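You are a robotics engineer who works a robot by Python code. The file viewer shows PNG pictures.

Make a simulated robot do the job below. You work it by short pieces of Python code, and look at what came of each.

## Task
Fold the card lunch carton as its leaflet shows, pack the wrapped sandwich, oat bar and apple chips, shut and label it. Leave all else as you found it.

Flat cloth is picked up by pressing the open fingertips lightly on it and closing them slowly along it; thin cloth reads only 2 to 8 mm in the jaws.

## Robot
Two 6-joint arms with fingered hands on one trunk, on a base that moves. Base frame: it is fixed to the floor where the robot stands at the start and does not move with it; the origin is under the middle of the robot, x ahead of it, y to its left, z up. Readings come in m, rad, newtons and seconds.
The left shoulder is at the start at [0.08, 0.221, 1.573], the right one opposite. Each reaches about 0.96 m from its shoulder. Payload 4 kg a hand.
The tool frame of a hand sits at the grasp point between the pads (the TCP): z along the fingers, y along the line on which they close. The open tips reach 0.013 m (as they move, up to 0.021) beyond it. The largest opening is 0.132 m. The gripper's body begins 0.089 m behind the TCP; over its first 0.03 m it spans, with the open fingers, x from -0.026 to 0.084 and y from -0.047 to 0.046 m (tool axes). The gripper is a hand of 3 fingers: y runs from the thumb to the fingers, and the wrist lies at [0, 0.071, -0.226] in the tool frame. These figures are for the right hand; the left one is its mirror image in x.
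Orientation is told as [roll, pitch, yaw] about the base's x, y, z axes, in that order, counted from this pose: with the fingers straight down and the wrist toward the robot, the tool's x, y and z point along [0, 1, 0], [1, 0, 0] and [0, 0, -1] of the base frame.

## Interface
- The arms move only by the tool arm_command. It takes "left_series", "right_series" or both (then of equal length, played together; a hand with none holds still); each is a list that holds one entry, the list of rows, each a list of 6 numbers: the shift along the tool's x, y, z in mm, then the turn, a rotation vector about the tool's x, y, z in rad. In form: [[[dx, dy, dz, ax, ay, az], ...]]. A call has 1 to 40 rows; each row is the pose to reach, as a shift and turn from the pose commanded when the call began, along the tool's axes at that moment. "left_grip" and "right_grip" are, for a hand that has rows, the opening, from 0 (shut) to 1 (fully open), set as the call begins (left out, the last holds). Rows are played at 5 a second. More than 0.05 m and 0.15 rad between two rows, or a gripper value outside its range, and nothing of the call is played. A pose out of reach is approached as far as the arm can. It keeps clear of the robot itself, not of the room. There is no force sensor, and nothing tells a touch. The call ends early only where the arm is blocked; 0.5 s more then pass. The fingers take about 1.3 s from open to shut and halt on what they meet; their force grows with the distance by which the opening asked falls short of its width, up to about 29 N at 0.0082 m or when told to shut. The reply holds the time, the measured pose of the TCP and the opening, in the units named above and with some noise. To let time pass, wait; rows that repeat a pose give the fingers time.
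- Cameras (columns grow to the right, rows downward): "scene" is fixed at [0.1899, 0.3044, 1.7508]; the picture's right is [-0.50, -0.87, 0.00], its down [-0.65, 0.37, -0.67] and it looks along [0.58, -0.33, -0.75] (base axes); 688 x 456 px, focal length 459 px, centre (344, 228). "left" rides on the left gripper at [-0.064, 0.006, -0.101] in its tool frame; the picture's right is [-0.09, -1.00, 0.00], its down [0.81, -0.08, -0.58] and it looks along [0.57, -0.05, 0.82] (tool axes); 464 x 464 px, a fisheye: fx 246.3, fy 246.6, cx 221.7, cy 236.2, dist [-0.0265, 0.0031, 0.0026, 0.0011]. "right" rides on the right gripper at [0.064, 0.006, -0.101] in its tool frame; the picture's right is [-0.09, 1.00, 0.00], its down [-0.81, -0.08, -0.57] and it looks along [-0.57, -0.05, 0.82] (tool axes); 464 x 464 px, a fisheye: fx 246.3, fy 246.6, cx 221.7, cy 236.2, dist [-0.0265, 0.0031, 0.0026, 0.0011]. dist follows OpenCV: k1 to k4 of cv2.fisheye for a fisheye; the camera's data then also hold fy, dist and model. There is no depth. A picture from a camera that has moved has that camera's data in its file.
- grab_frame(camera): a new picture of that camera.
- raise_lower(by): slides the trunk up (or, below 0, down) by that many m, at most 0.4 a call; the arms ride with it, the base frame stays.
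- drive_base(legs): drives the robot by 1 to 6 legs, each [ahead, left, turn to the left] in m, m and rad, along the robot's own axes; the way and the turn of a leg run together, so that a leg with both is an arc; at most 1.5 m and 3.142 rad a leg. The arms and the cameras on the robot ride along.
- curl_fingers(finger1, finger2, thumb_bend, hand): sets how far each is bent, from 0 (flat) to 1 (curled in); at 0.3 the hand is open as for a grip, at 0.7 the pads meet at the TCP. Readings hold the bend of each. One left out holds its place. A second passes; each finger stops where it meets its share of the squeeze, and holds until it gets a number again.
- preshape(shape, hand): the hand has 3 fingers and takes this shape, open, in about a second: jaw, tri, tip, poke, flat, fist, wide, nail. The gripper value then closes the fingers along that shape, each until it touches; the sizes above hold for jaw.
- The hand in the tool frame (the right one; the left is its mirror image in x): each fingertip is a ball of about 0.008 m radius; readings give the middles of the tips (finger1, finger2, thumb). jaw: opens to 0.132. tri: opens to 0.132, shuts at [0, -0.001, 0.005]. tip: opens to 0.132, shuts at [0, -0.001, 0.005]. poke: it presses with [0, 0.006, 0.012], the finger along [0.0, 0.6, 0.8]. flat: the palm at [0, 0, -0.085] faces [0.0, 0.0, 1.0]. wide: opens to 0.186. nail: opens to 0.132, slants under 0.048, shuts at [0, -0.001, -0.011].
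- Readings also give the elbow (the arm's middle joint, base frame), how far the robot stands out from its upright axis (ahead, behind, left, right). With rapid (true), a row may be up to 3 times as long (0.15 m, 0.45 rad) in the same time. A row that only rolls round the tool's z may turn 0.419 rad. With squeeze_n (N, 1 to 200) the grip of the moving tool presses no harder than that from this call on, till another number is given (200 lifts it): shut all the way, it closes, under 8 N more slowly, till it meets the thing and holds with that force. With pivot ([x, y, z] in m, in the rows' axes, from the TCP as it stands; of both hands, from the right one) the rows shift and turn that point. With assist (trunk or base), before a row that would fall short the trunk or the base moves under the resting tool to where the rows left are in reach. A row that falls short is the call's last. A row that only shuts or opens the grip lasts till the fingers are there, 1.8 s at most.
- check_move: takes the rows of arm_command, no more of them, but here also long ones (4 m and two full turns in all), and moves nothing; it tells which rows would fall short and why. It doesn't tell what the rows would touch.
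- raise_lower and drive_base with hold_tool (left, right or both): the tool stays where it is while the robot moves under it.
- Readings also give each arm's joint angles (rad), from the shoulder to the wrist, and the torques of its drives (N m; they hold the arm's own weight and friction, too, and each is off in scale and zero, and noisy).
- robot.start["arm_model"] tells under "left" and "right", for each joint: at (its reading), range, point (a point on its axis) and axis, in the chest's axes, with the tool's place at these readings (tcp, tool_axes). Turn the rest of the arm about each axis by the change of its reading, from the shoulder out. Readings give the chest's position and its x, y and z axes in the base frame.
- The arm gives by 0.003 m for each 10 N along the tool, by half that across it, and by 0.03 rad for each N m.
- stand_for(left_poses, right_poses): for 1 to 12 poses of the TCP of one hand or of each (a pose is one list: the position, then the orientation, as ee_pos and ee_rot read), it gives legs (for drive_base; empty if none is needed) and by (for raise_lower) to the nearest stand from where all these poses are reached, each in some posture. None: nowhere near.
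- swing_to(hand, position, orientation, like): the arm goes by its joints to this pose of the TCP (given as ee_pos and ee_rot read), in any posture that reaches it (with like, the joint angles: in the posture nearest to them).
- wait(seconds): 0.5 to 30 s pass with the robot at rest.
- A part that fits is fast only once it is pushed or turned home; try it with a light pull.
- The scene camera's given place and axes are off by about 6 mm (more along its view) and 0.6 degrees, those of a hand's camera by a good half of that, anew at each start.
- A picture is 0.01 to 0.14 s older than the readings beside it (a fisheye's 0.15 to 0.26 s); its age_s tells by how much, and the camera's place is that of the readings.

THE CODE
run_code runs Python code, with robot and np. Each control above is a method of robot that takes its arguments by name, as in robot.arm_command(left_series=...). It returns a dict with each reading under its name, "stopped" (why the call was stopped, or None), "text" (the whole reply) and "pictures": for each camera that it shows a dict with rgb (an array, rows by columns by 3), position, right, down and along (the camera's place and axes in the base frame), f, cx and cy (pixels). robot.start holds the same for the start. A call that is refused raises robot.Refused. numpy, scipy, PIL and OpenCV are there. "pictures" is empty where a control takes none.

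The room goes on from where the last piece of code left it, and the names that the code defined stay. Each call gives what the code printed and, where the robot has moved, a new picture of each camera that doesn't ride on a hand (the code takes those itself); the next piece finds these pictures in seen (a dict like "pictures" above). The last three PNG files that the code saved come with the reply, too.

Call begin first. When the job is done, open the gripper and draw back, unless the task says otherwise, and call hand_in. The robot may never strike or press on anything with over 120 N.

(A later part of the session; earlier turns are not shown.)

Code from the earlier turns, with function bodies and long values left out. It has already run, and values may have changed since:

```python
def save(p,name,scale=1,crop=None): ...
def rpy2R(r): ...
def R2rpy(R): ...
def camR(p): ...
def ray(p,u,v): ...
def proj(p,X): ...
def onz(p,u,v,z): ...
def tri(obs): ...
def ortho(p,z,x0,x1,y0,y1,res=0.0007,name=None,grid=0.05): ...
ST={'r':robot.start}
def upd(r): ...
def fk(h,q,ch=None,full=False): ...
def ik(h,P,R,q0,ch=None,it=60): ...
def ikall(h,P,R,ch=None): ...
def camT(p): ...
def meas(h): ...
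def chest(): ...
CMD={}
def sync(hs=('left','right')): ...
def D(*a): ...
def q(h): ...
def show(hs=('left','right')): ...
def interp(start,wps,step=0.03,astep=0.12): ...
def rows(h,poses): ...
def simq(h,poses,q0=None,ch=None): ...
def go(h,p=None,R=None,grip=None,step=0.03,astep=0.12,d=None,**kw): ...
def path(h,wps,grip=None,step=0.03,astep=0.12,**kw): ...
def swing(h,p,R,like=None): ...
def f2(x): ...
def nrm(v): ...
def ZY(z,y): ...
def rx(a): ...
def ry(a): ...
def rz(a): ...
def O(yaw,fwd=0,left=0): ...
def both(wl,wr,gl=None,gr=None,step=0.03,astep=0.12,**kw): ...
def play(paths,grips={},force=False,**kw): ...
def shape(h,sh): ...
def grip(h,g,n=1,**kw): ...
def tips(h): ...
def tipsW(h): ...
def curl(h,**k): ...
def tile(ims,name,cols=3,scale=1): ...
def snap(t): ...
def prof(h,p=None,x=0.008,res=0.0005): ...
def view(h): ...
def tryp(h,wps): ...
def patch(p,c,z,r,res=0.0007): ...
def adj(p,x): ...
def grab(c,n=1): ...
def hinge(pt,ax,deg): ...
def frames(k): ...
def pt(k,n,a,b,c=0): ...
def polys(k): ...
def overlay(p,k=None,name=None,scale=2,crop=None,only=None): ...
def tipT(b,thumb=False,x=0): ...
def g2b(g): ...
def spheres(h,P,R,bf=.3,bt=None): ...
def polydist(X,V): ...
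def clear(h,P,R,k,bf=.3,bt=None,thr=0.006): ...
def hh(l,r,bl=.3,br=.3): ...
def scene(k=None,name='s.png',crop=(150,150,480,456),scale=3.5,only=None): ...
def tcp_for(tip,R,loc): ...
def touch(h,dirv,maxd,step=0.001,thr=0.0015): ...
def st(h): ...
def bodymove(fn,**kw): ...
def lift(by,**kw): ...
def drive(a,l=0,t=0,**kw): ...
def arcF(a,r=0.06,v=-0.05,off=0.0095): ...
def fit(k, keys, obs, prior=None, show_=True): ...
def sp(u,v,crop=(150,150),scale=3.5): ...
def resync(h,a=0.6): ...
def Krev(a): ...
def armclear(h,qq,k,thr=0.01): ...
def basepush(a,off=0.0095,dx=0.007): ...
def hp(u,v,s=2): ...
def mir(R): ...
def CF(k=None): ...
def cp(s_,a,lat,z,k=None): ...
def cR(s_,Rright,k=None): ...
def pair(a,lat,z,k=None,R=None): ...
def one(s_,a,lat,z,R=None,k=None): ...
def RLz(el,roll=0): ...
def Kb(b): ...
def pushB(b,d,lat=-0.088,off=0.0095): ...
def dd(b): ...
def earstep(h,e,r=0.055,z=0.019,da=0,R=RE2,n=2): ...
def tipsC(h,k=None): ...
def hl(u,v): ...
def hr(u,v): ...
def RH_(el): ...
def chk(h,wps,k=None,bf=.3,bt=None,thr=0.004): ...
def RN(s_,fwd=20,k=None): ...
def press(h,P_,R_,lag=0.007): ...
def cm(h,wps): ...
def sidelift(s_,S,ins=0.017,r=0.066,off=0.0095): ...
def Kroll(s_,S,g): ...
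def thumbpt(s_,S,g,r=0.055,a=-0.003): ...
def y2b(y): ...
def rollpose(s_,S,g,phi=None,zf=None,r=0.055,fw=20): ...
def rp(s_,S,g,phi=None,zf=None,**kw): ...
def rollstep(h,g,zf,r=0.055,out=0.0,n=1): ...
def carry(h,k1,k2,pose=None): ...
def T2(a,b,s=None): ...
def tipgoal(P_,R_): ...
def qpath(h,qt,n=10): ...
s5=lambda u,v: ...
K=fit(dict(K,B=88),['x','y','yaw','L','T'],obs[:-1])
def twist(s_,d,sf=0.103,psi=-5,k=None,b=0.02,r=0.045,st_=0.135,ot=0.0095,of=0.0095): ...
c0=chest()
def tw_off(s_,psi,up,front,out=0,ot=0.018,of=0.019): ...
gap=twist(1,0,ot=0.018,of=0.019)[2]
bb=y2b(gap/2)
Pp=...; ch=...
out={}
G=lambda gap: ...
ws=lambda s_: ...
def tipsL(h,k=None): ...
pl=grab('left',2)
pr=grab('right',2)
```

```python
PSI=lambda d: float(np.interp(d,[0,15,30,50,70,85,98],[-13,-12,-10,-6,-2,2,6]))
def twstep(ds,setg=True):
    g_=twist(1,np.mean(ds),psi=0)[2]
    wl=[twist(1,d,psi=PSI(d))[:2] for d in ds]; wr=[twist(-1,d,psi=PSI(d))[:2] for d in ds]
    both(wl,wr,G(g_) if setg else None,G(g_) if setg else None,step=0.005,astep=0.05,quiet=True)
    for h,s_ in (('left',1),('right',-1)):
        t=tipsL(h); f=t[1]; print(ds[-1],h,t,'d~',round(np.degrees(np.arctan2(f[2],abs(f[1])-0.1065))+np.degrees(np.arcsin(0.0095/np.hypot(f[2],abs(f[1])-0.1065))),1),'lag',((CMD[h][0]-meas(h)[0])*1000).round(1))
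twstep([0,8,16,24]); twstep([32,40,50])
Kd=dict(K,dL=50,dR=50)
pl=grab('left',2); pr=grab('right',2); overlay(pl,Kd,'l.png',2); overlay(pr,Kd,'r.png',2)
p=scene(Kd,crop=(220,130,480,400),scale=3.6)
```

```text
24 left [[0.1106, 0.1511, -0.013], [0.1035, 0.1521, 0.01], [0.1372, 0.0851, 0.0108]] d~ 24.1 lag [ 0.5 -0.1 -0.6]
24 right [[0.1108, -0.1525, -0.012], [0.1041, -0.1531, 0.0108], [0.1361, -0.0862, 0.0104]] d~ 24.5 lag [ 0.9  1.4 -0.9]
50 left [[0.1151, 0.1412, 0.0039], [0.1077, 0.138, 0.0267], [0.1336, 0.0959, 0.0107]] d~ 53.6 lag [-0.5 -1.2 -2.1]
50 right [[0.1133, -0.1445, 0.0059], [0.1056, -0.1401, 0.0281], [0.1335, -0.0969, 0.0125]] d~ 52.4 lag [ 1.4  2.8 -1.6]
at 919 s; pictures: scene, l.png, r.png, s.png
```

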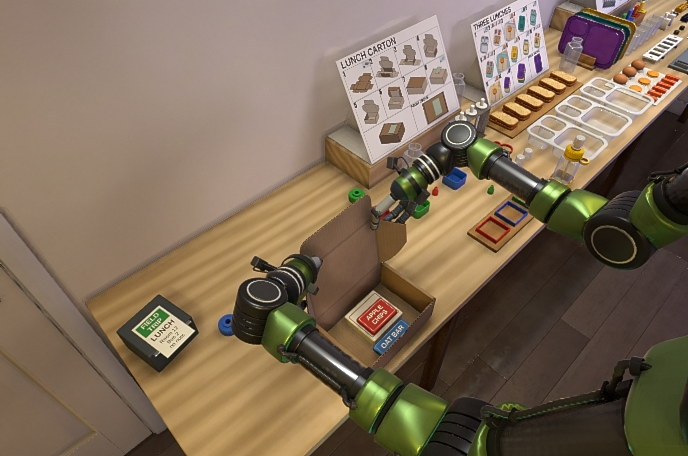

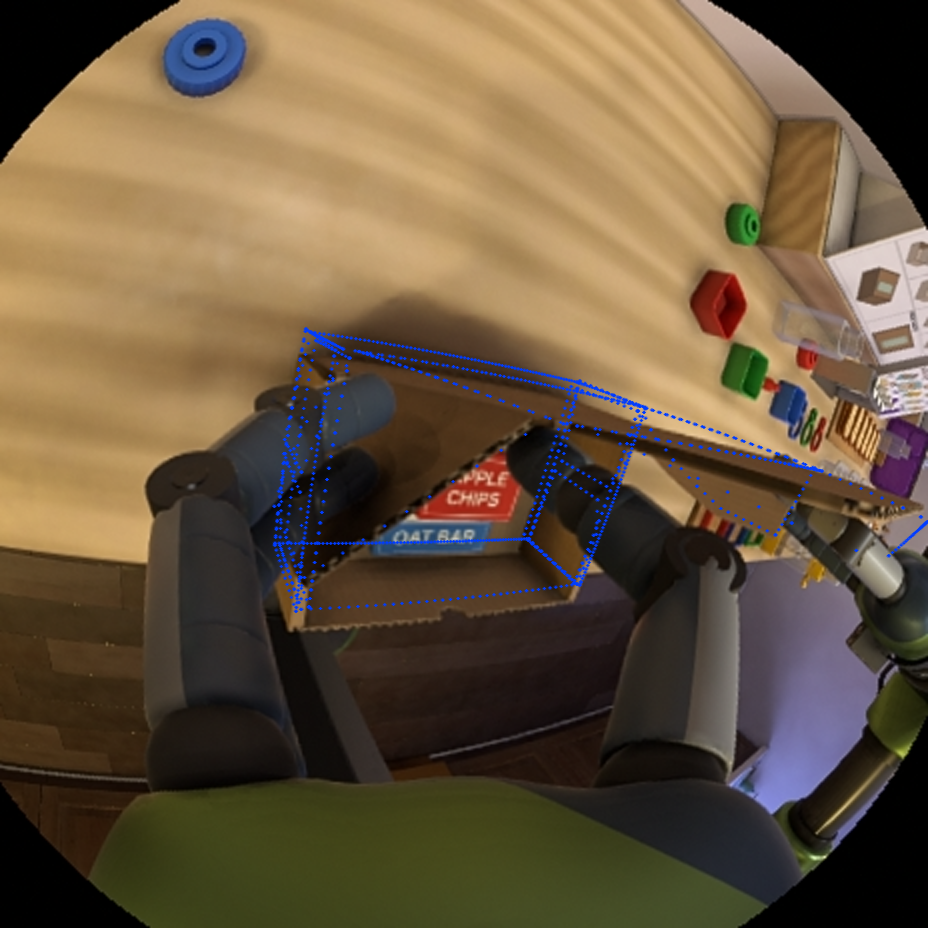

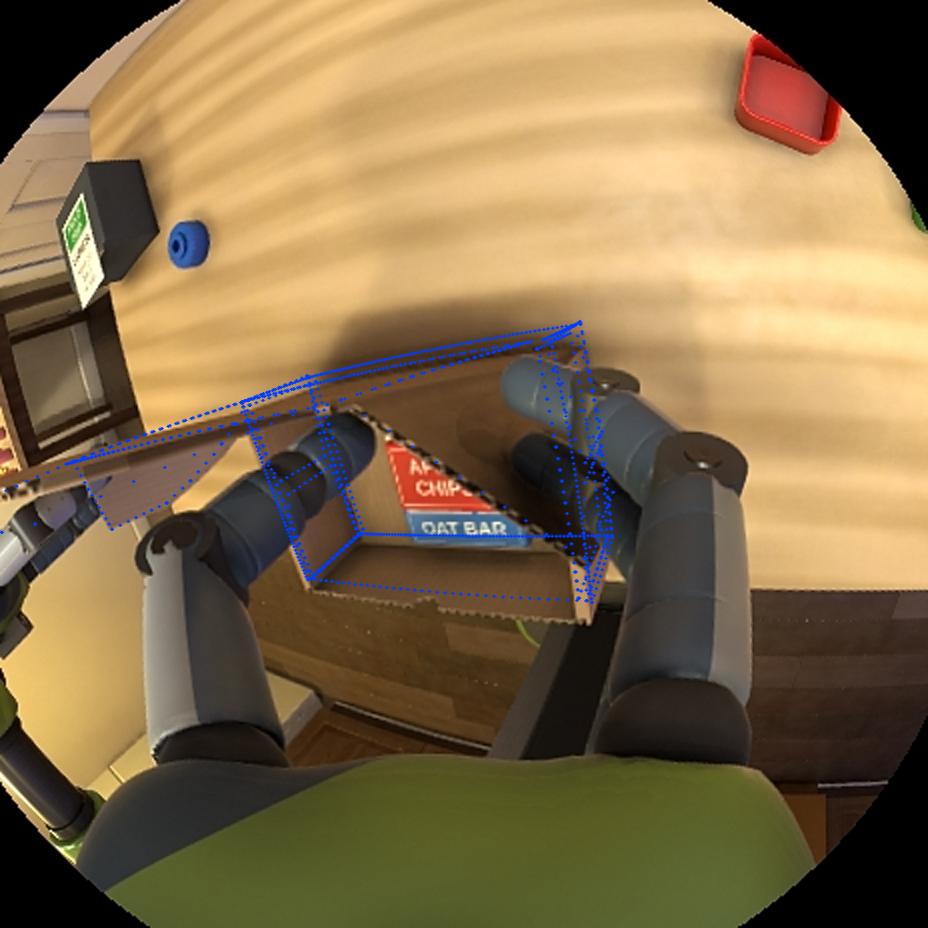

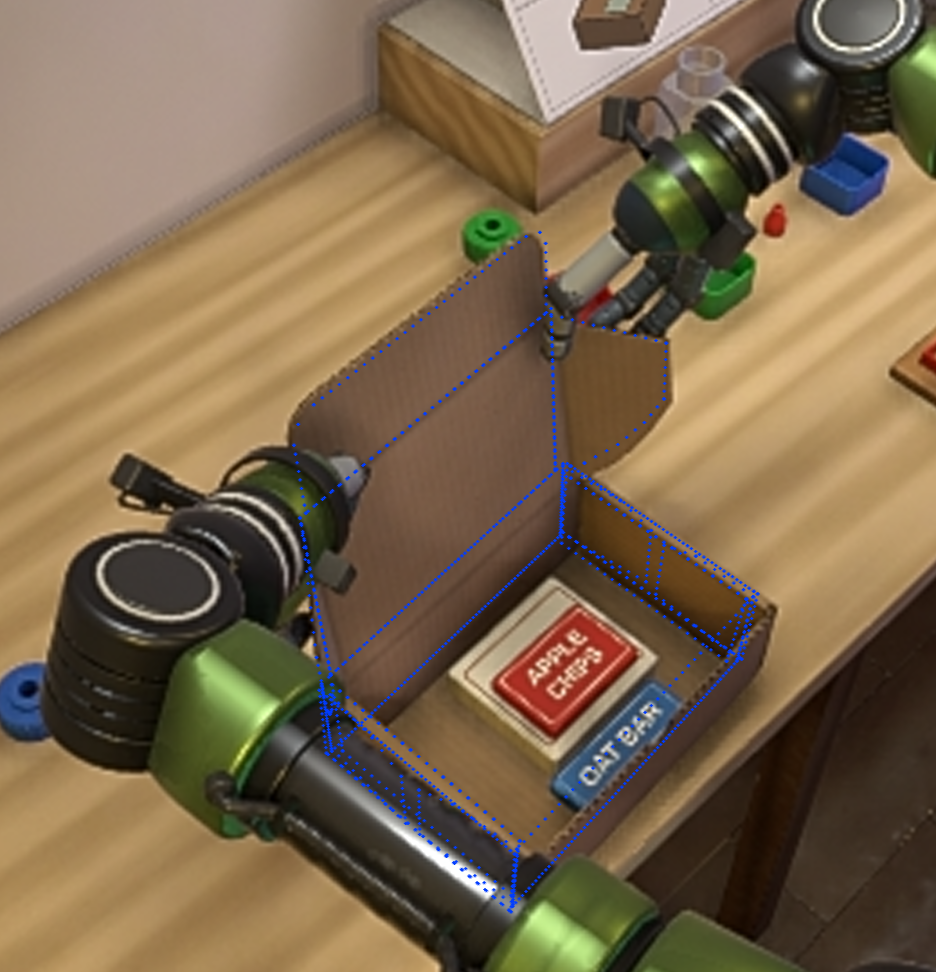

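```python
s36=lambda u,v:np.array([(u+.5)/3.6-.5+220,(v+.5)/3.6-.5+130])
obs=[(pl,'SL',(-0.078,0.1953),hp(290,630)),(pl,'SR',(-0.078,-0.1953),hp(577,598)),(pr,'SL',(-0.078,0.1953),hp(314,587)),(pr,'SR',(-0.078,-0.1953),hp(592,623)),(p,'SR',(-0.078,-0.1953),s36(776,606)),
(p,'dR',(0.2745,-0.177),s36(669,341)),(p,'dR',(0.2245,-0.177),s36(672,400)),(pr,'dR',(0.2745,-0.177),hp(585,560)),(pr,'dL',(0.2745,0.177),hp(84,480)),(pl,'dL',(0.2745,0.177),hp(303,585)),
(pl,'dL',(0.3005,0.1065),hp(535,421)),(pr,'dR',(0.3005,-0.1065),hp(345,408)),(p,'T',((0.3785,0.08),(0.3785,-0.08)),s36(420,312))]
K=fit(dict(K,dL=50,dR=50),['x','y','yaw','L','dL','dR','T'],obs[:8]+obs[9:])
print(ST['r']['left_grip_width'],ST['r']['right_grip_width'],ST['r']['left_bend'],ST['r']['right_bend'])
from scipy.optimize import brentq
def twc(s_,d,gap=0.064):
    b=float(np.interp(d,[50,95],[0.02,0.026])); r=brentq(lambda r:twist(s_,d,b=b,r=r,sf=0.10,st_=0.132)[2]-gap,0.02,0.08)
    return twist(s_,d,psi=PSI(d),b=b,r=r,sf=0.10,st_=0.132)+(r,)
for d in (50,65,80,95):
    P_,R_,g_,k,r=twc(-1,d); print(d,round(r,4),P_,clear('right',P_,R_,k,y2b(0.032),None,0.004))
print(CMD['right'][0])
```

```text
{'x': 0.6054, 'y': -0.1692, 'yaw': 4.3704, 'L': -7.5106, 'dL': 49.4176, 'dR': 46.2846, 'T': 0.7902} res [ 0.7 -1.6 -2.4 -0.2 -1.4  2.2 -0.8 -2.2 -0.8  0.4 -0.2 -0.8 -0.2 -0.8  2.1  2.6 -2.2  2.7  2.5 -0.7 -1.6 -1.7 -0. ]
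0.0337 0.036 [0.61, 0.58, 0.6] [0.59, 0.58, 0.6]
50 0.042 [ 0.6995 -0.2791  1.0033] {'L': ('thtip', 1), 'dR': ('f2tip', 1)}
65 0.0451 [ 0.6936 -0.276   1.004 ] {'L': ('thtip', 1), 'dR': ('f2tip', 1)}
80 0.05 [ 0.6874 -0.2715  1.0046] {'L': ('thtip', 1), 'T': ('thd', 4), 'dR': ('f2tip', 1)}
95 0.0567 [ 0.6812 -0.2651  1.005 ] {'L': ('thd', 1), 'T': ('thd', 2), 'dR': ('f2tip', 1)}
[ 0.7025 -0.2812  1.0061]
at 919 s; pictures: none, as the robot has not moved
```

```python
def rep(tag):
    for h in ('left','right'):
        t=tipsL(h); f=t[1]; print(tag,h,t,'d~',round(np.degrees(np.arctan2(f[2],abs(f[1])-0.1065))+np.degrees(np.arcsin(0.0095/np.hypot(f[2],abs(f[1])-0.1065))),1),'w',ST['r'][h+'_grip_width'],'lag',((CMD[h][0]-meas(h)[0])*1000).round(1))
both([twc(1,48)[:2]]*1,[twc(-1,48)[:2]]*1,G(0.064),G(0.064),step=0.002,astep=0.02,quiet=True); rep(48)
ds=(55,62,69,75); both([twc(1,d)[:2] for d in ds],[twc(-1,d)[:2] for d in ds],step=0.005,astep=0.05,quiet=True); rep(75)
Kd=dict(K,dL=75,dR=75)
pl=grab('left',2); pr=grab('right',2); overlay(pl,Kd,'l.png',2); overlay(pr,Kd,'r.png',2)
p=scene(Kd,crop=(220,130,480,400),scale=3.6)
```

```text
48 left [[0.1086, 0.1459, 0.0035], [0.0988, 0.1416, 0.0262], [0.1338, 0.0846, 0.0109]] d~ 49.3 w 0.0496 lag [ 1.1  0.  -0.9]
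48 right [[0.11, -0.1466, 0.0041], [0.101, -0.1434, 0.0264], [0.1344, -0.0859, 0.012]] d~ 47.7 w 0.0495 lag [ 1.8  0.7 -2.4]
75 left [[0.1088, 0.1366, 0.0224], [0.1015, 0.1272, 0.0431], [0.1319, 0.0883, 0.0123]] d~ 75.8 w 0.0387 lag [ 0.4 -0.9 -1.5]
75 right [[0.1089, -0.1379, 0.0227], [0.1009, -0.128, 0.0442], [0.1326, -0.0889, 0.0136]] d~ 75.2 w 0.0403 lag [ 1.   1.4 -1.7]
at 923 s; pictures: scene, l.png, r.png, s.png
```

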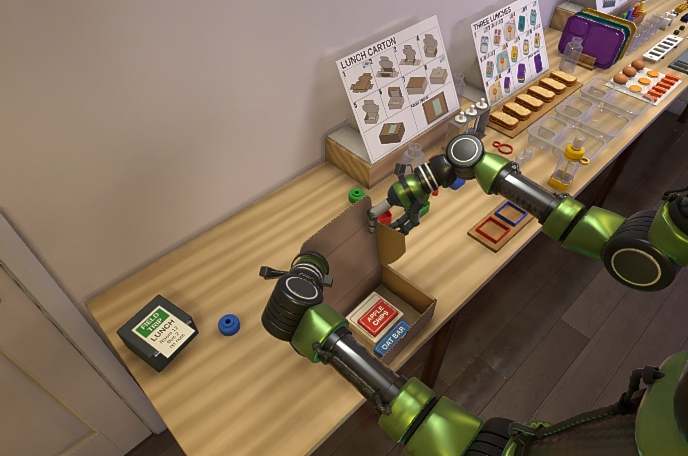

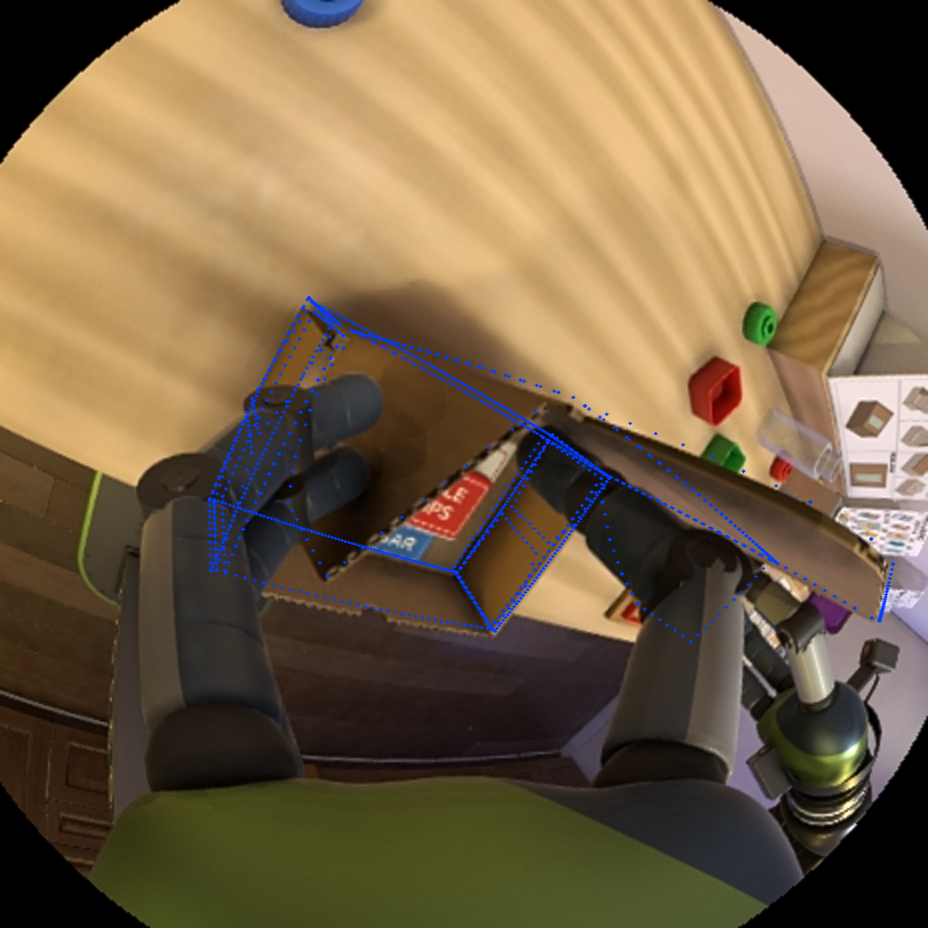

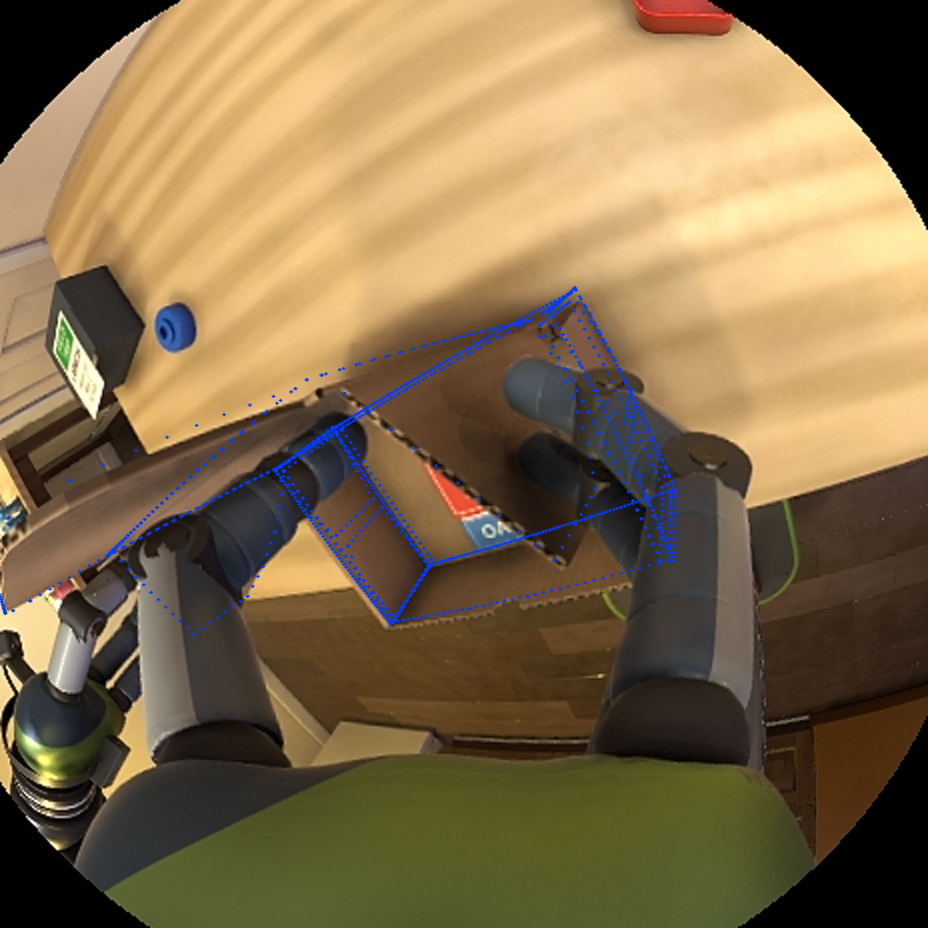

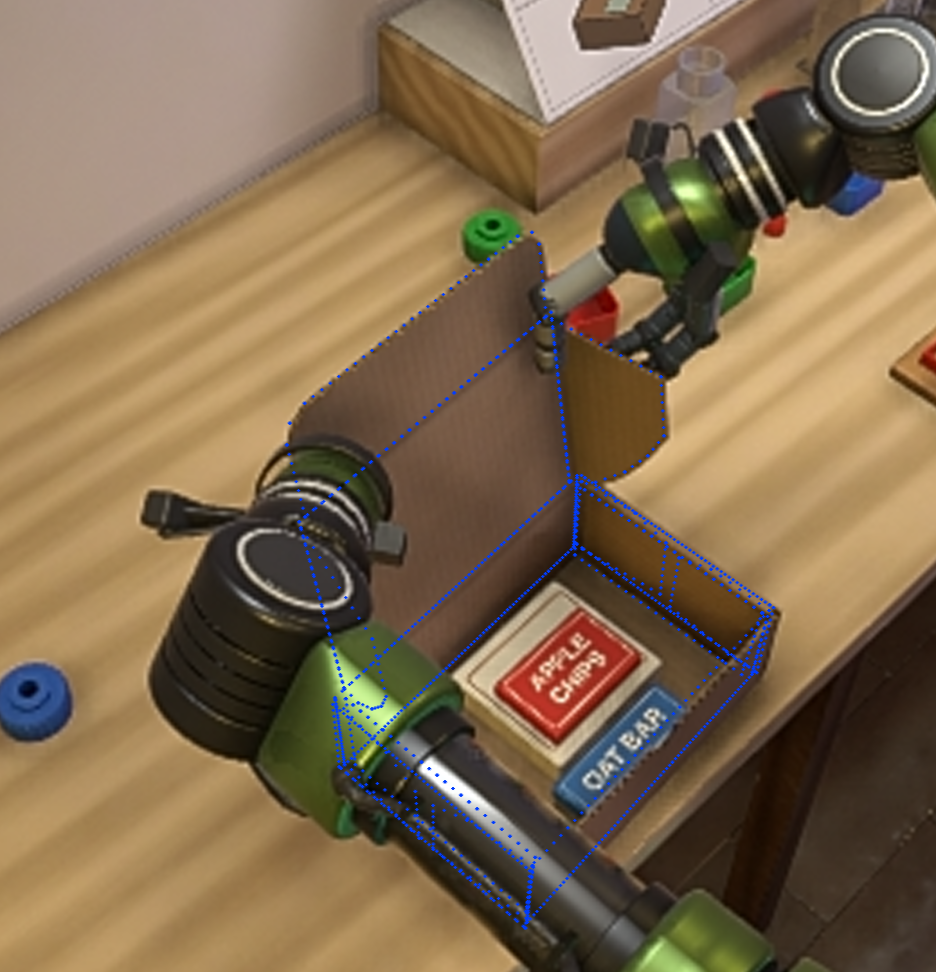

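```python
ds=(82,89,96); both([twc(1,d)[:2] for d in ds],[twc(-1,d)[:2] for d in ds],step=0.005,astep=0.05,quiet=True); rep(96)
Kd=dict(K,dL=96,dR=96)
pl=grab('left',2); pr=grab('right',2); overlay(pl,Kd,'l.png',2); overlay(pr,Kd,'r.png',2)
ds=(85,70,55,42); both([twc(1,d)[:2] for d in ds],[twc(-1,d)[:2] for d in ds],step=0.006,astep=0.06,quiet=True); rep(42)
Kd=dict(K,dL=58,dR=58)
p=scene(Kd,crop=(220,130,480,400),scale=3.6)
```

```text
96 left [[0.1042, 0.1242, 0.0385], [0.1, 0.1086, 0.0561], [0.1313, 0.0832, 0.0121]] d~ 97.6 w 0.0391 lag [ 0.1  0.  -0. ]
96 right [[0.1063, -0.1255, 0.04], [0.1015, -0.1091, 0.0582], [0.1325, -0.0834, 0.014]] d~ 96.8 w 0.0398 lag [ 1.3  0.4 -2.3]
42 left [[0.1061, 0.144, -0.0023], [0.0981, 0.1402, 0.0208], [0.1305, 0.0854, 0.0102]] d~ 45.6 w 0.0464 lag [1.1 0.4 1.4]
42 right [[0.1095, -0.1458, -0.0019], [0.1014, -0.1411, 0.0208], [0.1345, -0.0856, 0.0106]] d~ 44.6 w 0.0479 lag [ 0.7 -0.5 -1.9]
at 928 s; pictures: scene, l.png, r.png, s.png
```

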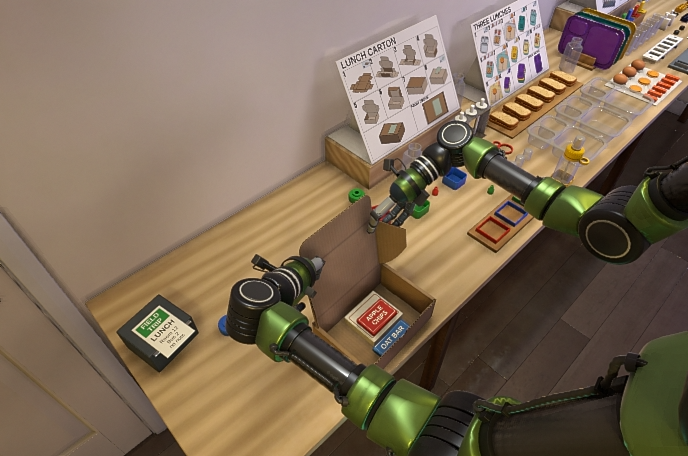

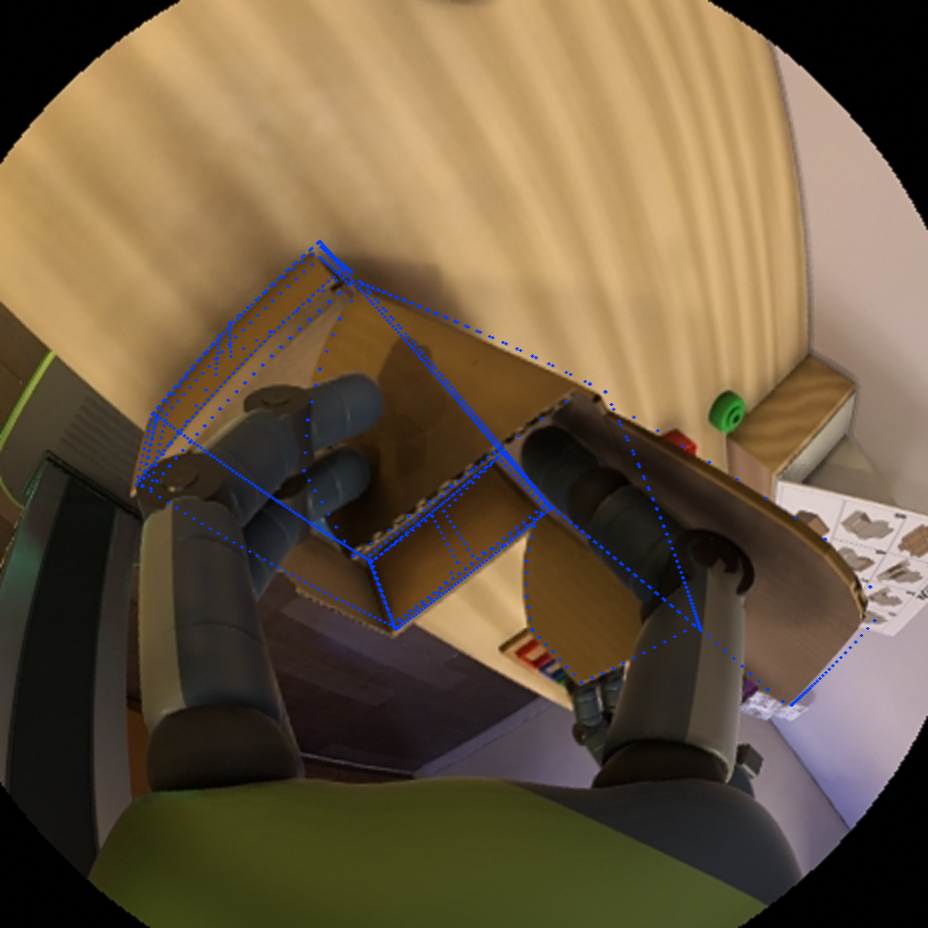

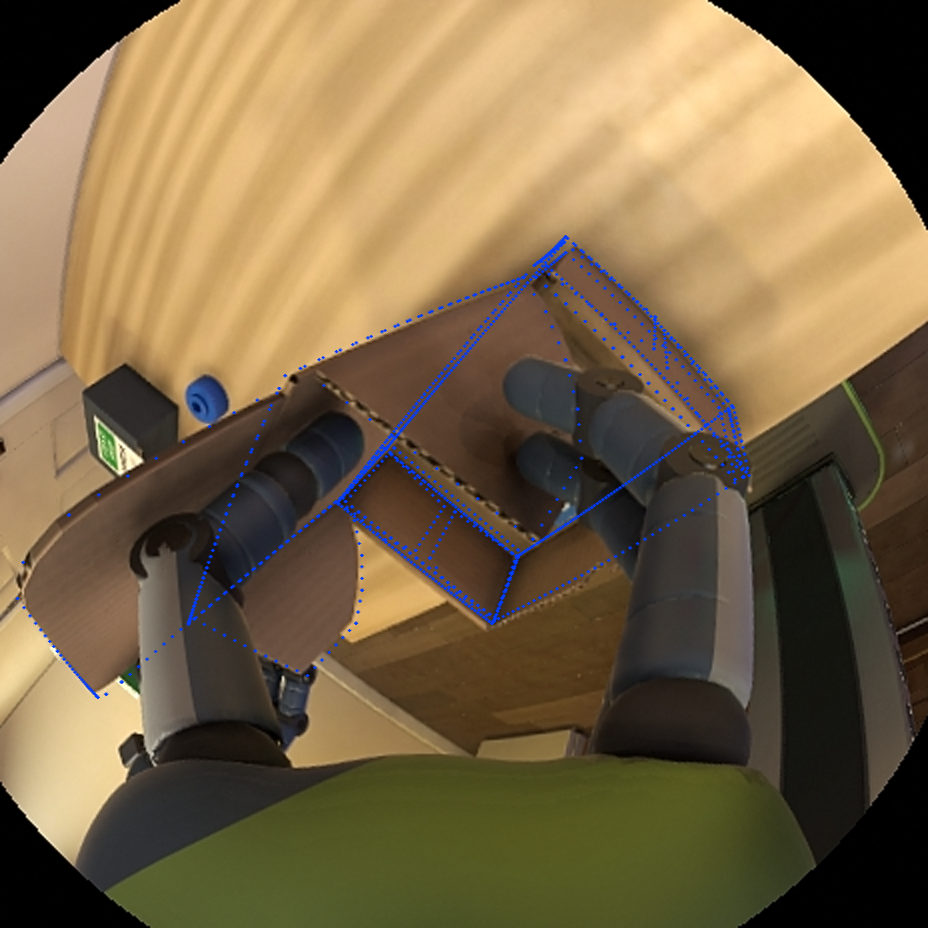

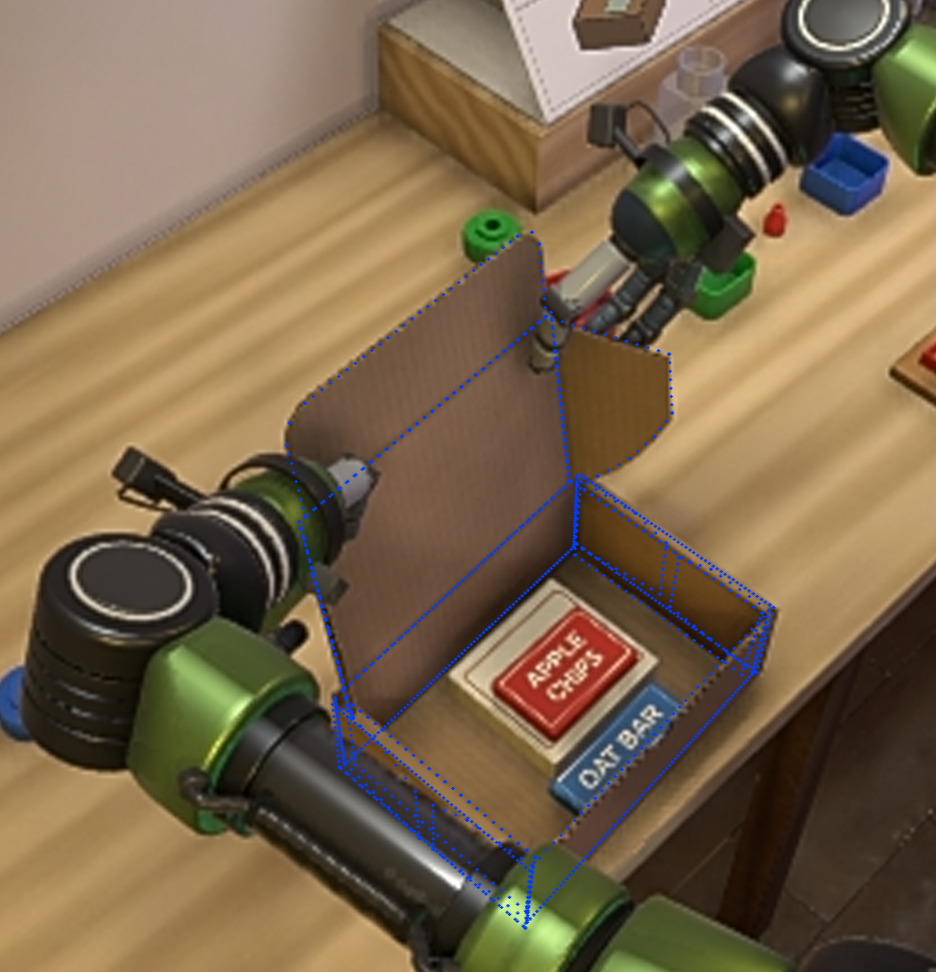

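```python
K.update(dL=59,dR=59)
W={}
for s_,h in ((1,'left'),(-1,'right')):
    P_,R_=CMD[h]; C=CF()[1]; Rm=cR(s_,O(-90,45,15))
    W[h]=[(P_+C@np.array([-0.002,s_*0.004,0.02]),R_),(P_+C@np.array([-0.006,s_*0.008,0.05]),R_),(P_+C@np.array([-0.06,s_*0.04,0.065]),interp((P_,R_),[(P_,Rm)],1,0.3)[0][1]),(cp(s_,-0.06,0.19,0.29),Rm)]
    chk(h,W[h],K,y2b(0.032),None,0.005)
both(W['left'][:2],W['right'][:2],step=0.008,quiet=True); both(W['left'][2:],W['right'][2:],step=0.02)
robot.wait(seconds=0.5)
pl=grab('left',2); pr=grab('right',2); overlay(pl,K,'l.png',2); overlay(pr,K,'r.png',2)
p=scene(K,crop=(220,130,480,400),scale=3.6)
```

```text
left ik 0.0002 [ 0.33 -0.42  0.    2.15  1.15 -1.36  1.02] min q2 -0.42 {'L': ('thtip', 4)}
right ik 0.0002 [ 0.37 -0.4   0.    2.14  1.16 -1.41  1.  ] min q2 -0.4 {'L': ('thtip', 4)}
left p [0.5309 0.015  1.093 ] rpy [-44.9  14.8  94.5] err mm [-0.2 -0.7  1.5] w 0.0464 q [ 0.32 -0.42  0.    2.17  1.14 -1.35  1.03]
right p [ 0.5597 -0.3621  1.0936] rpy [ 44.9  14.8 -85.7] err mm [-0.4  1.1  2.1] w 0.0477 q [ 0.37 -0.4   0.    2.15  1.16 -1.41  1.  ]
at 934 s; pictures: scene, l.png, r.png, s.png
```

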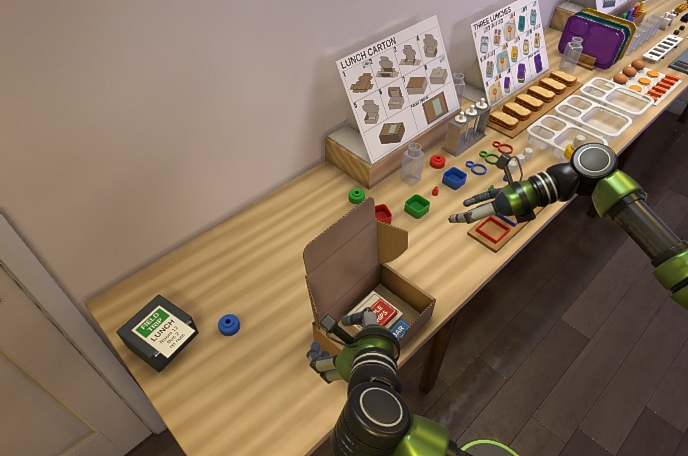

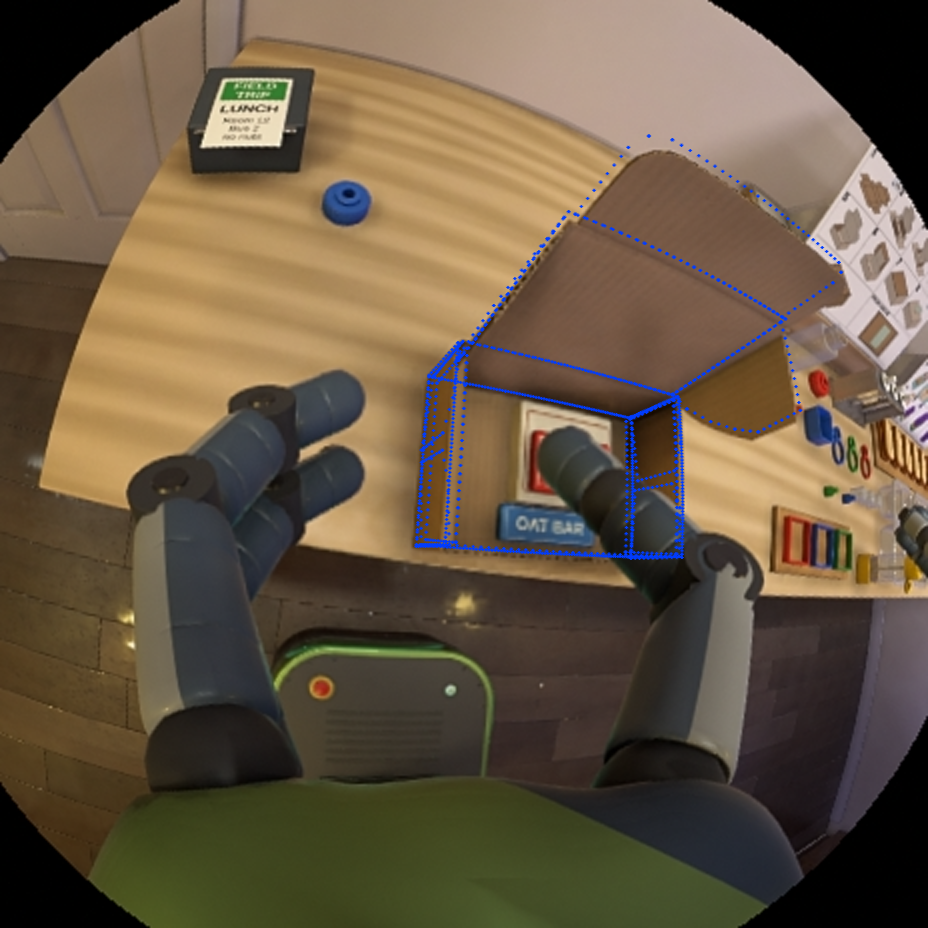

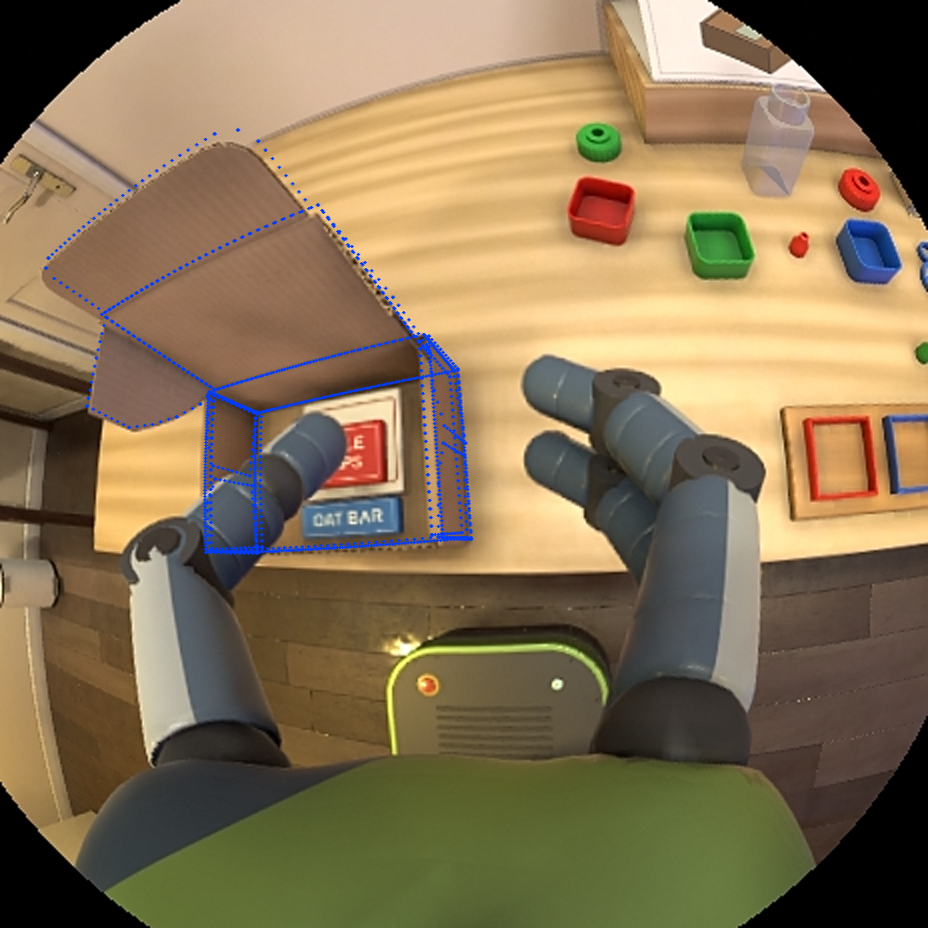

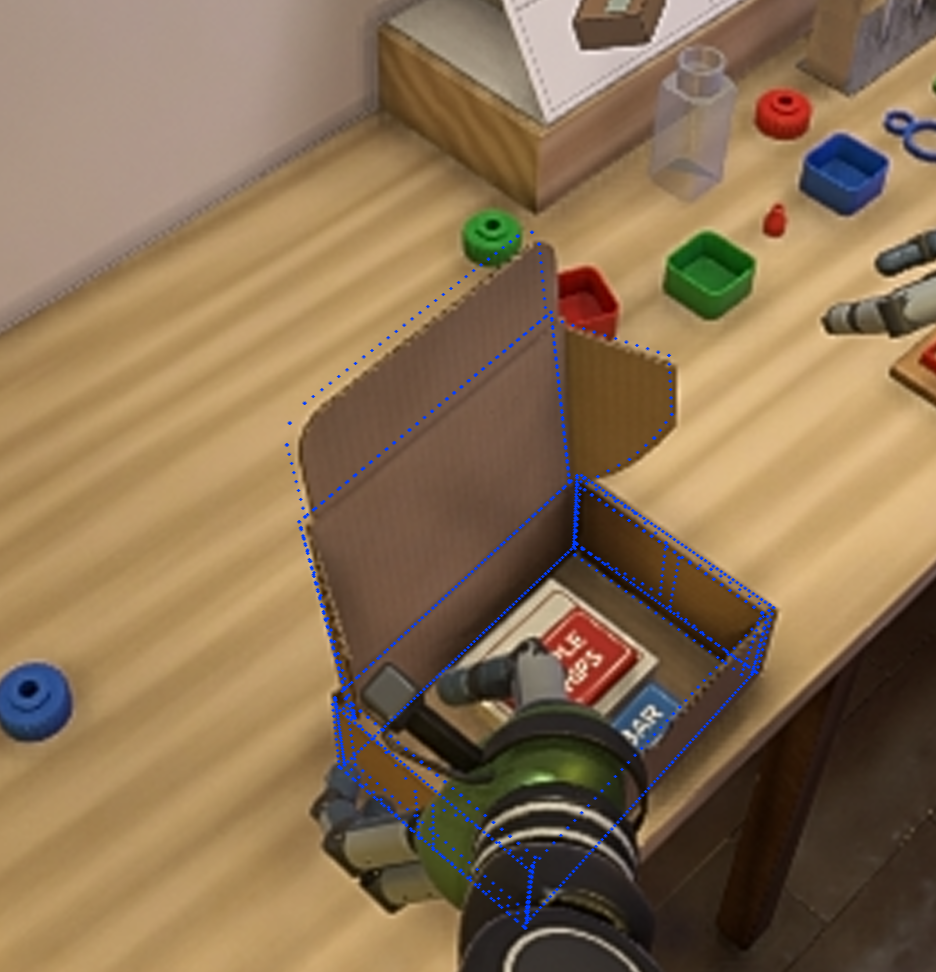

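```python
obs=[(p,'dR',(0.2745,-0.177),s36(676,366)),(p,'dR',(0.2245,-0.177),s36(677,424)),(p,'T',((0.3785,0.08),(0.3785,-0.08)),s36(420,328)),(p,'L',((0.3055,0.08),(0.3055,-0.08)),s36(430,425)),
(pl,'dR',(0.2745,-0.177),hp(798,416)),(pr,'dL',(0.2745,0.177),hp(90,412)),(pl,'T',((0.3785,0.08),(0.3785,-0.08)),hp(760,203)),(pr,'T',((0.3785,0.08),(0.3785,-0.08)),hp(130,194)),(pl,'dL',(0.3005,0.1065),hp(570,223)),(pr,'dR',(0.3005,-0.1065),hp(318,214))]
K=fit(K,['L','dL','dR','T'],obs)
def dist(h,P_,R_,k,n,bf,bt=None):
    S,N=spheres(h,P_,R_,bf,bt); d=polydist(S[:,:3],polys(k)[n])-S[:,3]; return d.min(),N[d.argmin()]
BP=0.66
def tuckpush(T,fwd,phi=20,k=None,c=0.053,lat=-0.01,gapd=0.0015):
    k=dict(k or K,T=T); R=cR(-1,O(-90,fwd,phi),k)
    f=lambda off: tcp_for(pt(k,'T',0.3055+c,lat,-off),R,tipT(BP,False,-0.012))
    off=0.05
    while off>0.009 and dist('right',f(off),R,k,'T',BP)[0]>gapd: off-=0.0005
    return f(off),R,k,off
def backing(s_top,pitch=0,k=None,g=0.085,gapd=0.0,lat=0.0):
    k=k or K; R=cR(1,O(-90,90+(k['B']+k['L']-90)+pitch),k); b_=y2b(g/2)
    return tcp_for(pt(k,'L',0.156+s_top,lat+g/2,0.0095+gapd),R,tipT(b_,False,-0.012)),R
for T,fwd in ((-8,25),(0,25),(0,15),(20,22),(45,18),(75,12),(102,8)):
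    P_,R_,k,off=tuckpush(T,fwd); qq,e=ik('right',P_,R_,[0.1,0.3,0,1.7,0.9,-1.6,1.3])
    Pb_,Rb_=backing(0.137 if T<80 else 0.115)
    print(T,fwd,P_.round(3),round(off,4),qq.round(2),round(e,4),dist('right',P_,R_,k,'T',BP)[1],hh((Pb_,Rb_),(P_,R_),.5,BP),clear('left',Pb_,Rb_,k,.5,.5,0.005))
for s_top in (0.137,0.115):
    Pb_,Rb_=backing(s_top); print([x.round(2) for x in ikall('left',Pb_,Rb_)])
print(q('left'))
```

```text
{'L': -5.3383, 'dL': 62.8728, 'dR': 62.0747, 'T': 0.7865} res [-0.6 -0.3 -0.9 -0.4  0.3  0.6 -0.1  0.6 -0.4  0.5  0.  -0.4 -2.4 -0.   1.3  1.1]
-8 25 [ 0.764 -0.156  1.084] 0.039 [-0.16  0.35  0.    1.39  1.   -1.19  1.52] 0.0 f2p (78, 'thtip', 'f2d') {'L': ('thtip', 1)}
0 25 [ 0.75  -0.157  1.092] 0.0315 [-0.16  0.32  0.    1.46  0.98 -1.21  1.56] 0.0 f2p (76, 'thtip', 'f2d') {'L': ('thtip', 1)}
0 15 [ 0.745 -0.157  1.091] 0.0245 [-0.15  0.41  0.    1.36  1.   -1.36  1.65] 0.0 f2p (74, 'thtip', 'f2d') {'L': ('thtip', 1)}
20 22 [ 0.719 -0.16   1.099] 0.018 [-0.17  0.27  0.    1.57  0.97 -1.28  1.64] 0.0 f2p (70, 'f1tip', 'f2tip') {'L': ('thtip', 1)}
45 18 [ 0.688 -0.162  1.09 ] 0.0095 [-0.17  0.22  0.    1.62  0.97 -1.34  1.69] 0.0 f2d (60, 'f1d', 'thtip') {'L': ('thtip', 1)}
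75 12 [ 0.669 -0.163  1.07 ] 0.009 [-0.17  0.22  0.    1.58  0.99 -1.4   1.72] 0.0 f2tip (42, 'f1d', 'thtip') {'L': ('thtip', 1)}
102 8 [ 0.661 -0.163  1.045] 0.009 [-0.16  0.24  0.    1.49  1.01 -1.41  1.7 ] 0.0 f2tip (40, 'f1d', 'thtip') {'L': ('thtip', 1)}
[array([-0.48, -0.03,  0.  ,  1.23, -0.69,  0.33,  2.29]), array([-0.49, -0.03,  0.  ,  1.24,  2.46, -0.33, -0.85])]
[array([-0.49, -0.  ,  0.  ,  1.13, -0.56,  0.39,  2.16]), array([-0.49, -0.  ,  0.  ,  1.13,  2.58, -0.39, -0.98])]
[ 0.325 -0.424  0.     2.168  1.145 -1.354  1.026]
at 934 s; pictures: none, as the robot has not moved
```

```python
Pb_,Rb_=backing(0.137,gapd=0.075)
sols=ikall('left',Pb_,Rb_); print(Pb_,[x.round(2) for x in sols])
qs=[x for x in sols if x[5]>0][0]
w=qpath('left',qs,12); print(np.array([x[0] for x in w]).round(3))
for P_,R_ in w: print(clear('left',P_,R_,K,.55,.55,0.04),hh((P_,R_),CMD['right'],.55,.55)[0],end='; ')
```

```text
[ 0.6121 -0.1687  1.0163] [array([-0.62, -0.21,  0.  ,  1.44, -0.33,  0.25,  1.97]), array([-0.62, -0.21,  0.  ,  1.44,  2.81, -0.25, -1.18])]
[[ 0.537  0.024  1.064]
 [ 0.547  0.032  1.036]
 [ 0.556  0.038  1.014]
 [ 0.566  0.04   0.999]
 [ 0.577  0.039  0.989]
 [ 0.59   0.032  0.985]
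 [ 0.602  0.018  0.985]
 [ 0.613 -0.003  0.989]
 [ 0.622 -0.033  0.995]
 [ 0.626 -0.072  1.003]
 [ 0.623 -0.117  1.01 ]
 [ 0.612 -0.169  1.016]]
{} 275; {} 284; {} 284; {} 278; {'dL': ('thd', 37)} 271; {'dL': ('thd', 22)} 261; {'dL': ('thd', 4)} 247; {'dL': ('thtip', -8)} 228; {'dL': ('thtip', 18)} 204; {'dL': ('f1tip', 5)} 176; {} 147; {} 112;
at 934 s; pictures: none, as the robot has not moved
```

```python
w=[(np.array([0.54,-0.10,1.06]),cR(1,O(-90,48,0))),(np.array([0.58,-0.165,1.03]),cR(1,O(-90,58,0))),(Pb_,Rb_)]
Pp=interp(CMD['left'],w,0.02,0.06); Q,e=simq('left',Pp); print(Q.round(2),e)
chk('left',w,K,.5,.5,0.02); cm('left',w)
```

```text
[[ 0.23 -0.43  0.    2.15  1.1  -1.26  1.03]
 [ 0.13 -0.44  0.    2.15  1.04 -1.17  1.05]
 [ 0.03 -0.45  0.    2.15  0.98 -1.08  1.09]
 [-0.07 -0.45  0.    2.15  0.9  -0.99  1.15]
 [-0.17 -0.45  0.    2.14  0.8  -0.91  1.22]
 [-0.28 -0.44  0.    2.12  0.7  -0.84  1.31]
 [-0.37 -0.42  0.    2.1   0.58 -0.79  1.41]
 [-0.42 -0.4   0.    2.05  0.55 -0.71  1.43]
 [-0.47 -0.38  0.    2.    0.52 -0.64  1.44]
 [-0.52 -0.35  0.    1.95  0.48 -0.56  1.46]
 [-0.56 -0.33  0.    1.89  0.45 -0.49  1.48]
 [-0.59 -0.3   0.    1.83  0.41 -0.42  1.5 ]
 [-0.6  -0.29  0.    1.8   0.44 -0.35  1.44]
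 [-0.61 -0.29  0.    1.76  0.5  -0.27  1.35]
 [-0.61 -0.28  0.    1.71  0.62 -0.2   1.19]
 [-0.62 -0.27  0.    1.67  0.88 -0.13  0.9 ]
 [-0.62 -0.26  0.    1.62  1.5  -0.09  0.24]
 [-0.62 -0.25  0.    1.56  2.27 -0.11 -0.56]
 [-0.62 -0.23  0.    1.5   2.65 -0.17 -0.98]
 [-0.62 -0.21  0.    1.44  2.82 -0.25 -1.18]] 0.00019066671616415338
left ik 0.0002 [-0.62 -0.21  0.    1.44  2.82 -0.25 -1.18] min q2 -0.45 {}
{'stopped': None, 'left hand would fall short': "row 8 (row 8: the arm can't take that pose from this posture; short by 0.013 m and 0.157 rad; another posture of the arm reaches the last pose; with assist the robot looks for a place from which the rows are in reach)", 'left fingertips at the last pose, as now bent (base frame)': [[0.632, 0.009, 1.028], [0.628, 0.008, 1.004], [0.649, -0.053, 1.016]]}
at 934 s; pictures: scene
```

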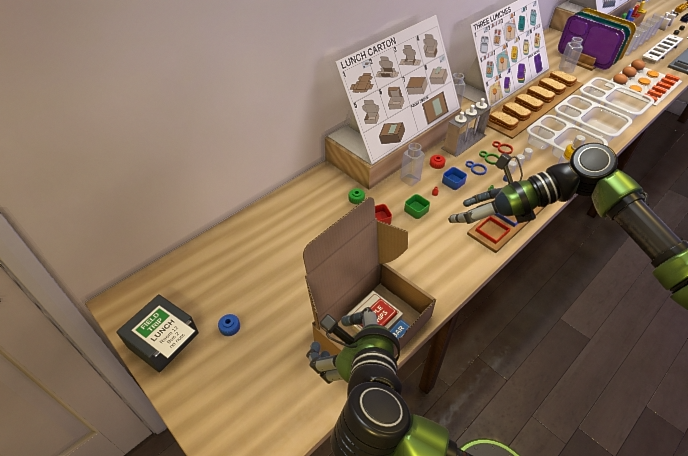

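```python
path('left',w[:2],grip=G(0.085),step=0.025)
ww=qpath('left',qs,8); print([clear('left',P_,R_,K,.5,.5,0.03) for P_,R_ in ww])
swing('left',Pb_,Rb_,qs)
w=[backing(0.137,gapd=0.03),backing(0.137,gapd=0.003)]
chk('left',w,K,.5,.5,0.008); cm('left',w)
w=[(tuckpush(-10,28)[0]+np.array([-0.12,-0.06,0.07]),cR(-1,O(-90,35,20))),(tuckpush(-10,28)[0]+np.array([0,0,0.05]),tuckpush(-10,28)[1]),tuckpush(-8,22)[:2]]
chk('right',w,K,BP,BP,0.015)
```

```text
left p [ 0.5802 -0.164   1.031 ] rpy [-57.9  -0.2  94.5] err mm [0.2 1.  1. ] w 0.0674 q [-0.6  -0.3   0.    1.85  0.38 -0.42  1.54]
[{}, {}, {}, {}, {}, {}, {}, {}]
left p [ 0.6133 -0.1684  1.0154] rpy [-82.6  -0.1  94.4] err mm [0. 0. 0.] w 0.0674 q [-0.62 -0.22  0.    1.46 -0.3   0.24  1.94]
left ik 0.0002 [-0.49 -0.04  0.    1.25 -0.68  0.33  2.29] min q2 -0.17 {'L': ('thtip', 4)}
{'stopped': None, 'every row is in reach': '', 'left fingertips at the last pose, as now bent (base frame)': [[0.696, 0.041, 1.019], [0.692, 0.04, 0.995], [0.718, -0.041, 1.008]]}
right ik 0.0 [-0.16  0.38  0.    1.37  1.   -1.24  1.56] min q2 -0.37 {'T': ('f2p', 11)}
at 939 s; pictures: scene
```

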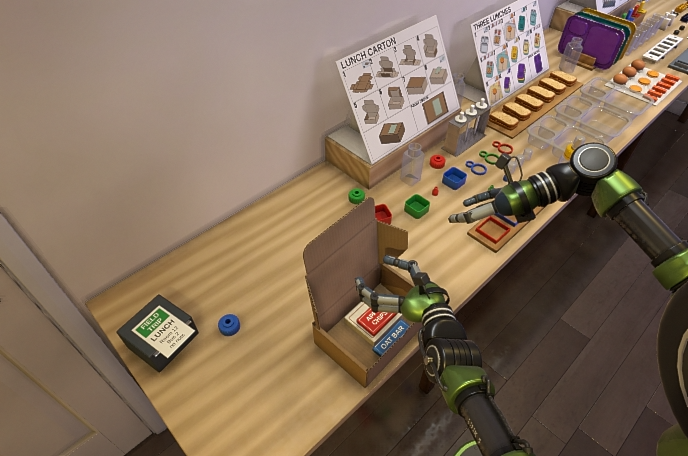

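```python
path('left',[backing(0.137,gapd=0.02)],step=0.015,quiet=True); resync('left',0.8)
path('left',[backing(0.137,gapd=0.001)],step=0.006)
path('right',w,grip=G(0.03),step=0.025); resync('right',0.7)
print(tipsL('left'),tipsL('right'))
pl=grab('left',2); pr=grab('right',2); overlay(pl,K,'l.png',2); overlay(pr,K,'r.png',2)
p=scene(K,crop=(220,130,480,400),scale=3.6)
```

```text
left p [ 0.684  -0.1644  1.0059] rpy [-82.8   0.2  94.5] err mm [-1.2 -1.3 -1. ] w 0.0675 q [-0.5  -0.04  0.    1.25 -0.65  0.34  2.26]
right p [ 0.7586 -0.1572  1.0841] rpy [ 22.   19.9 -85.7] err mm [-2.1 -0.8 -0.6] w 0.0125 q [-0.16  0.36  0.    1.41  0.99 -1.25  1.57]
[[0.1356, 0.0412, 0.0104], [0.1114, 0.0407, 0.0114], [0.1247, -0.0447, 0.0122]] [[0.2084, -0.0132, -0.061], [0.1965, -0.0099, -0.0403], [0.2127, 0.0155, -0.0493]]
at 946 s; pictures: scene, l.png, r.png, s.png
```

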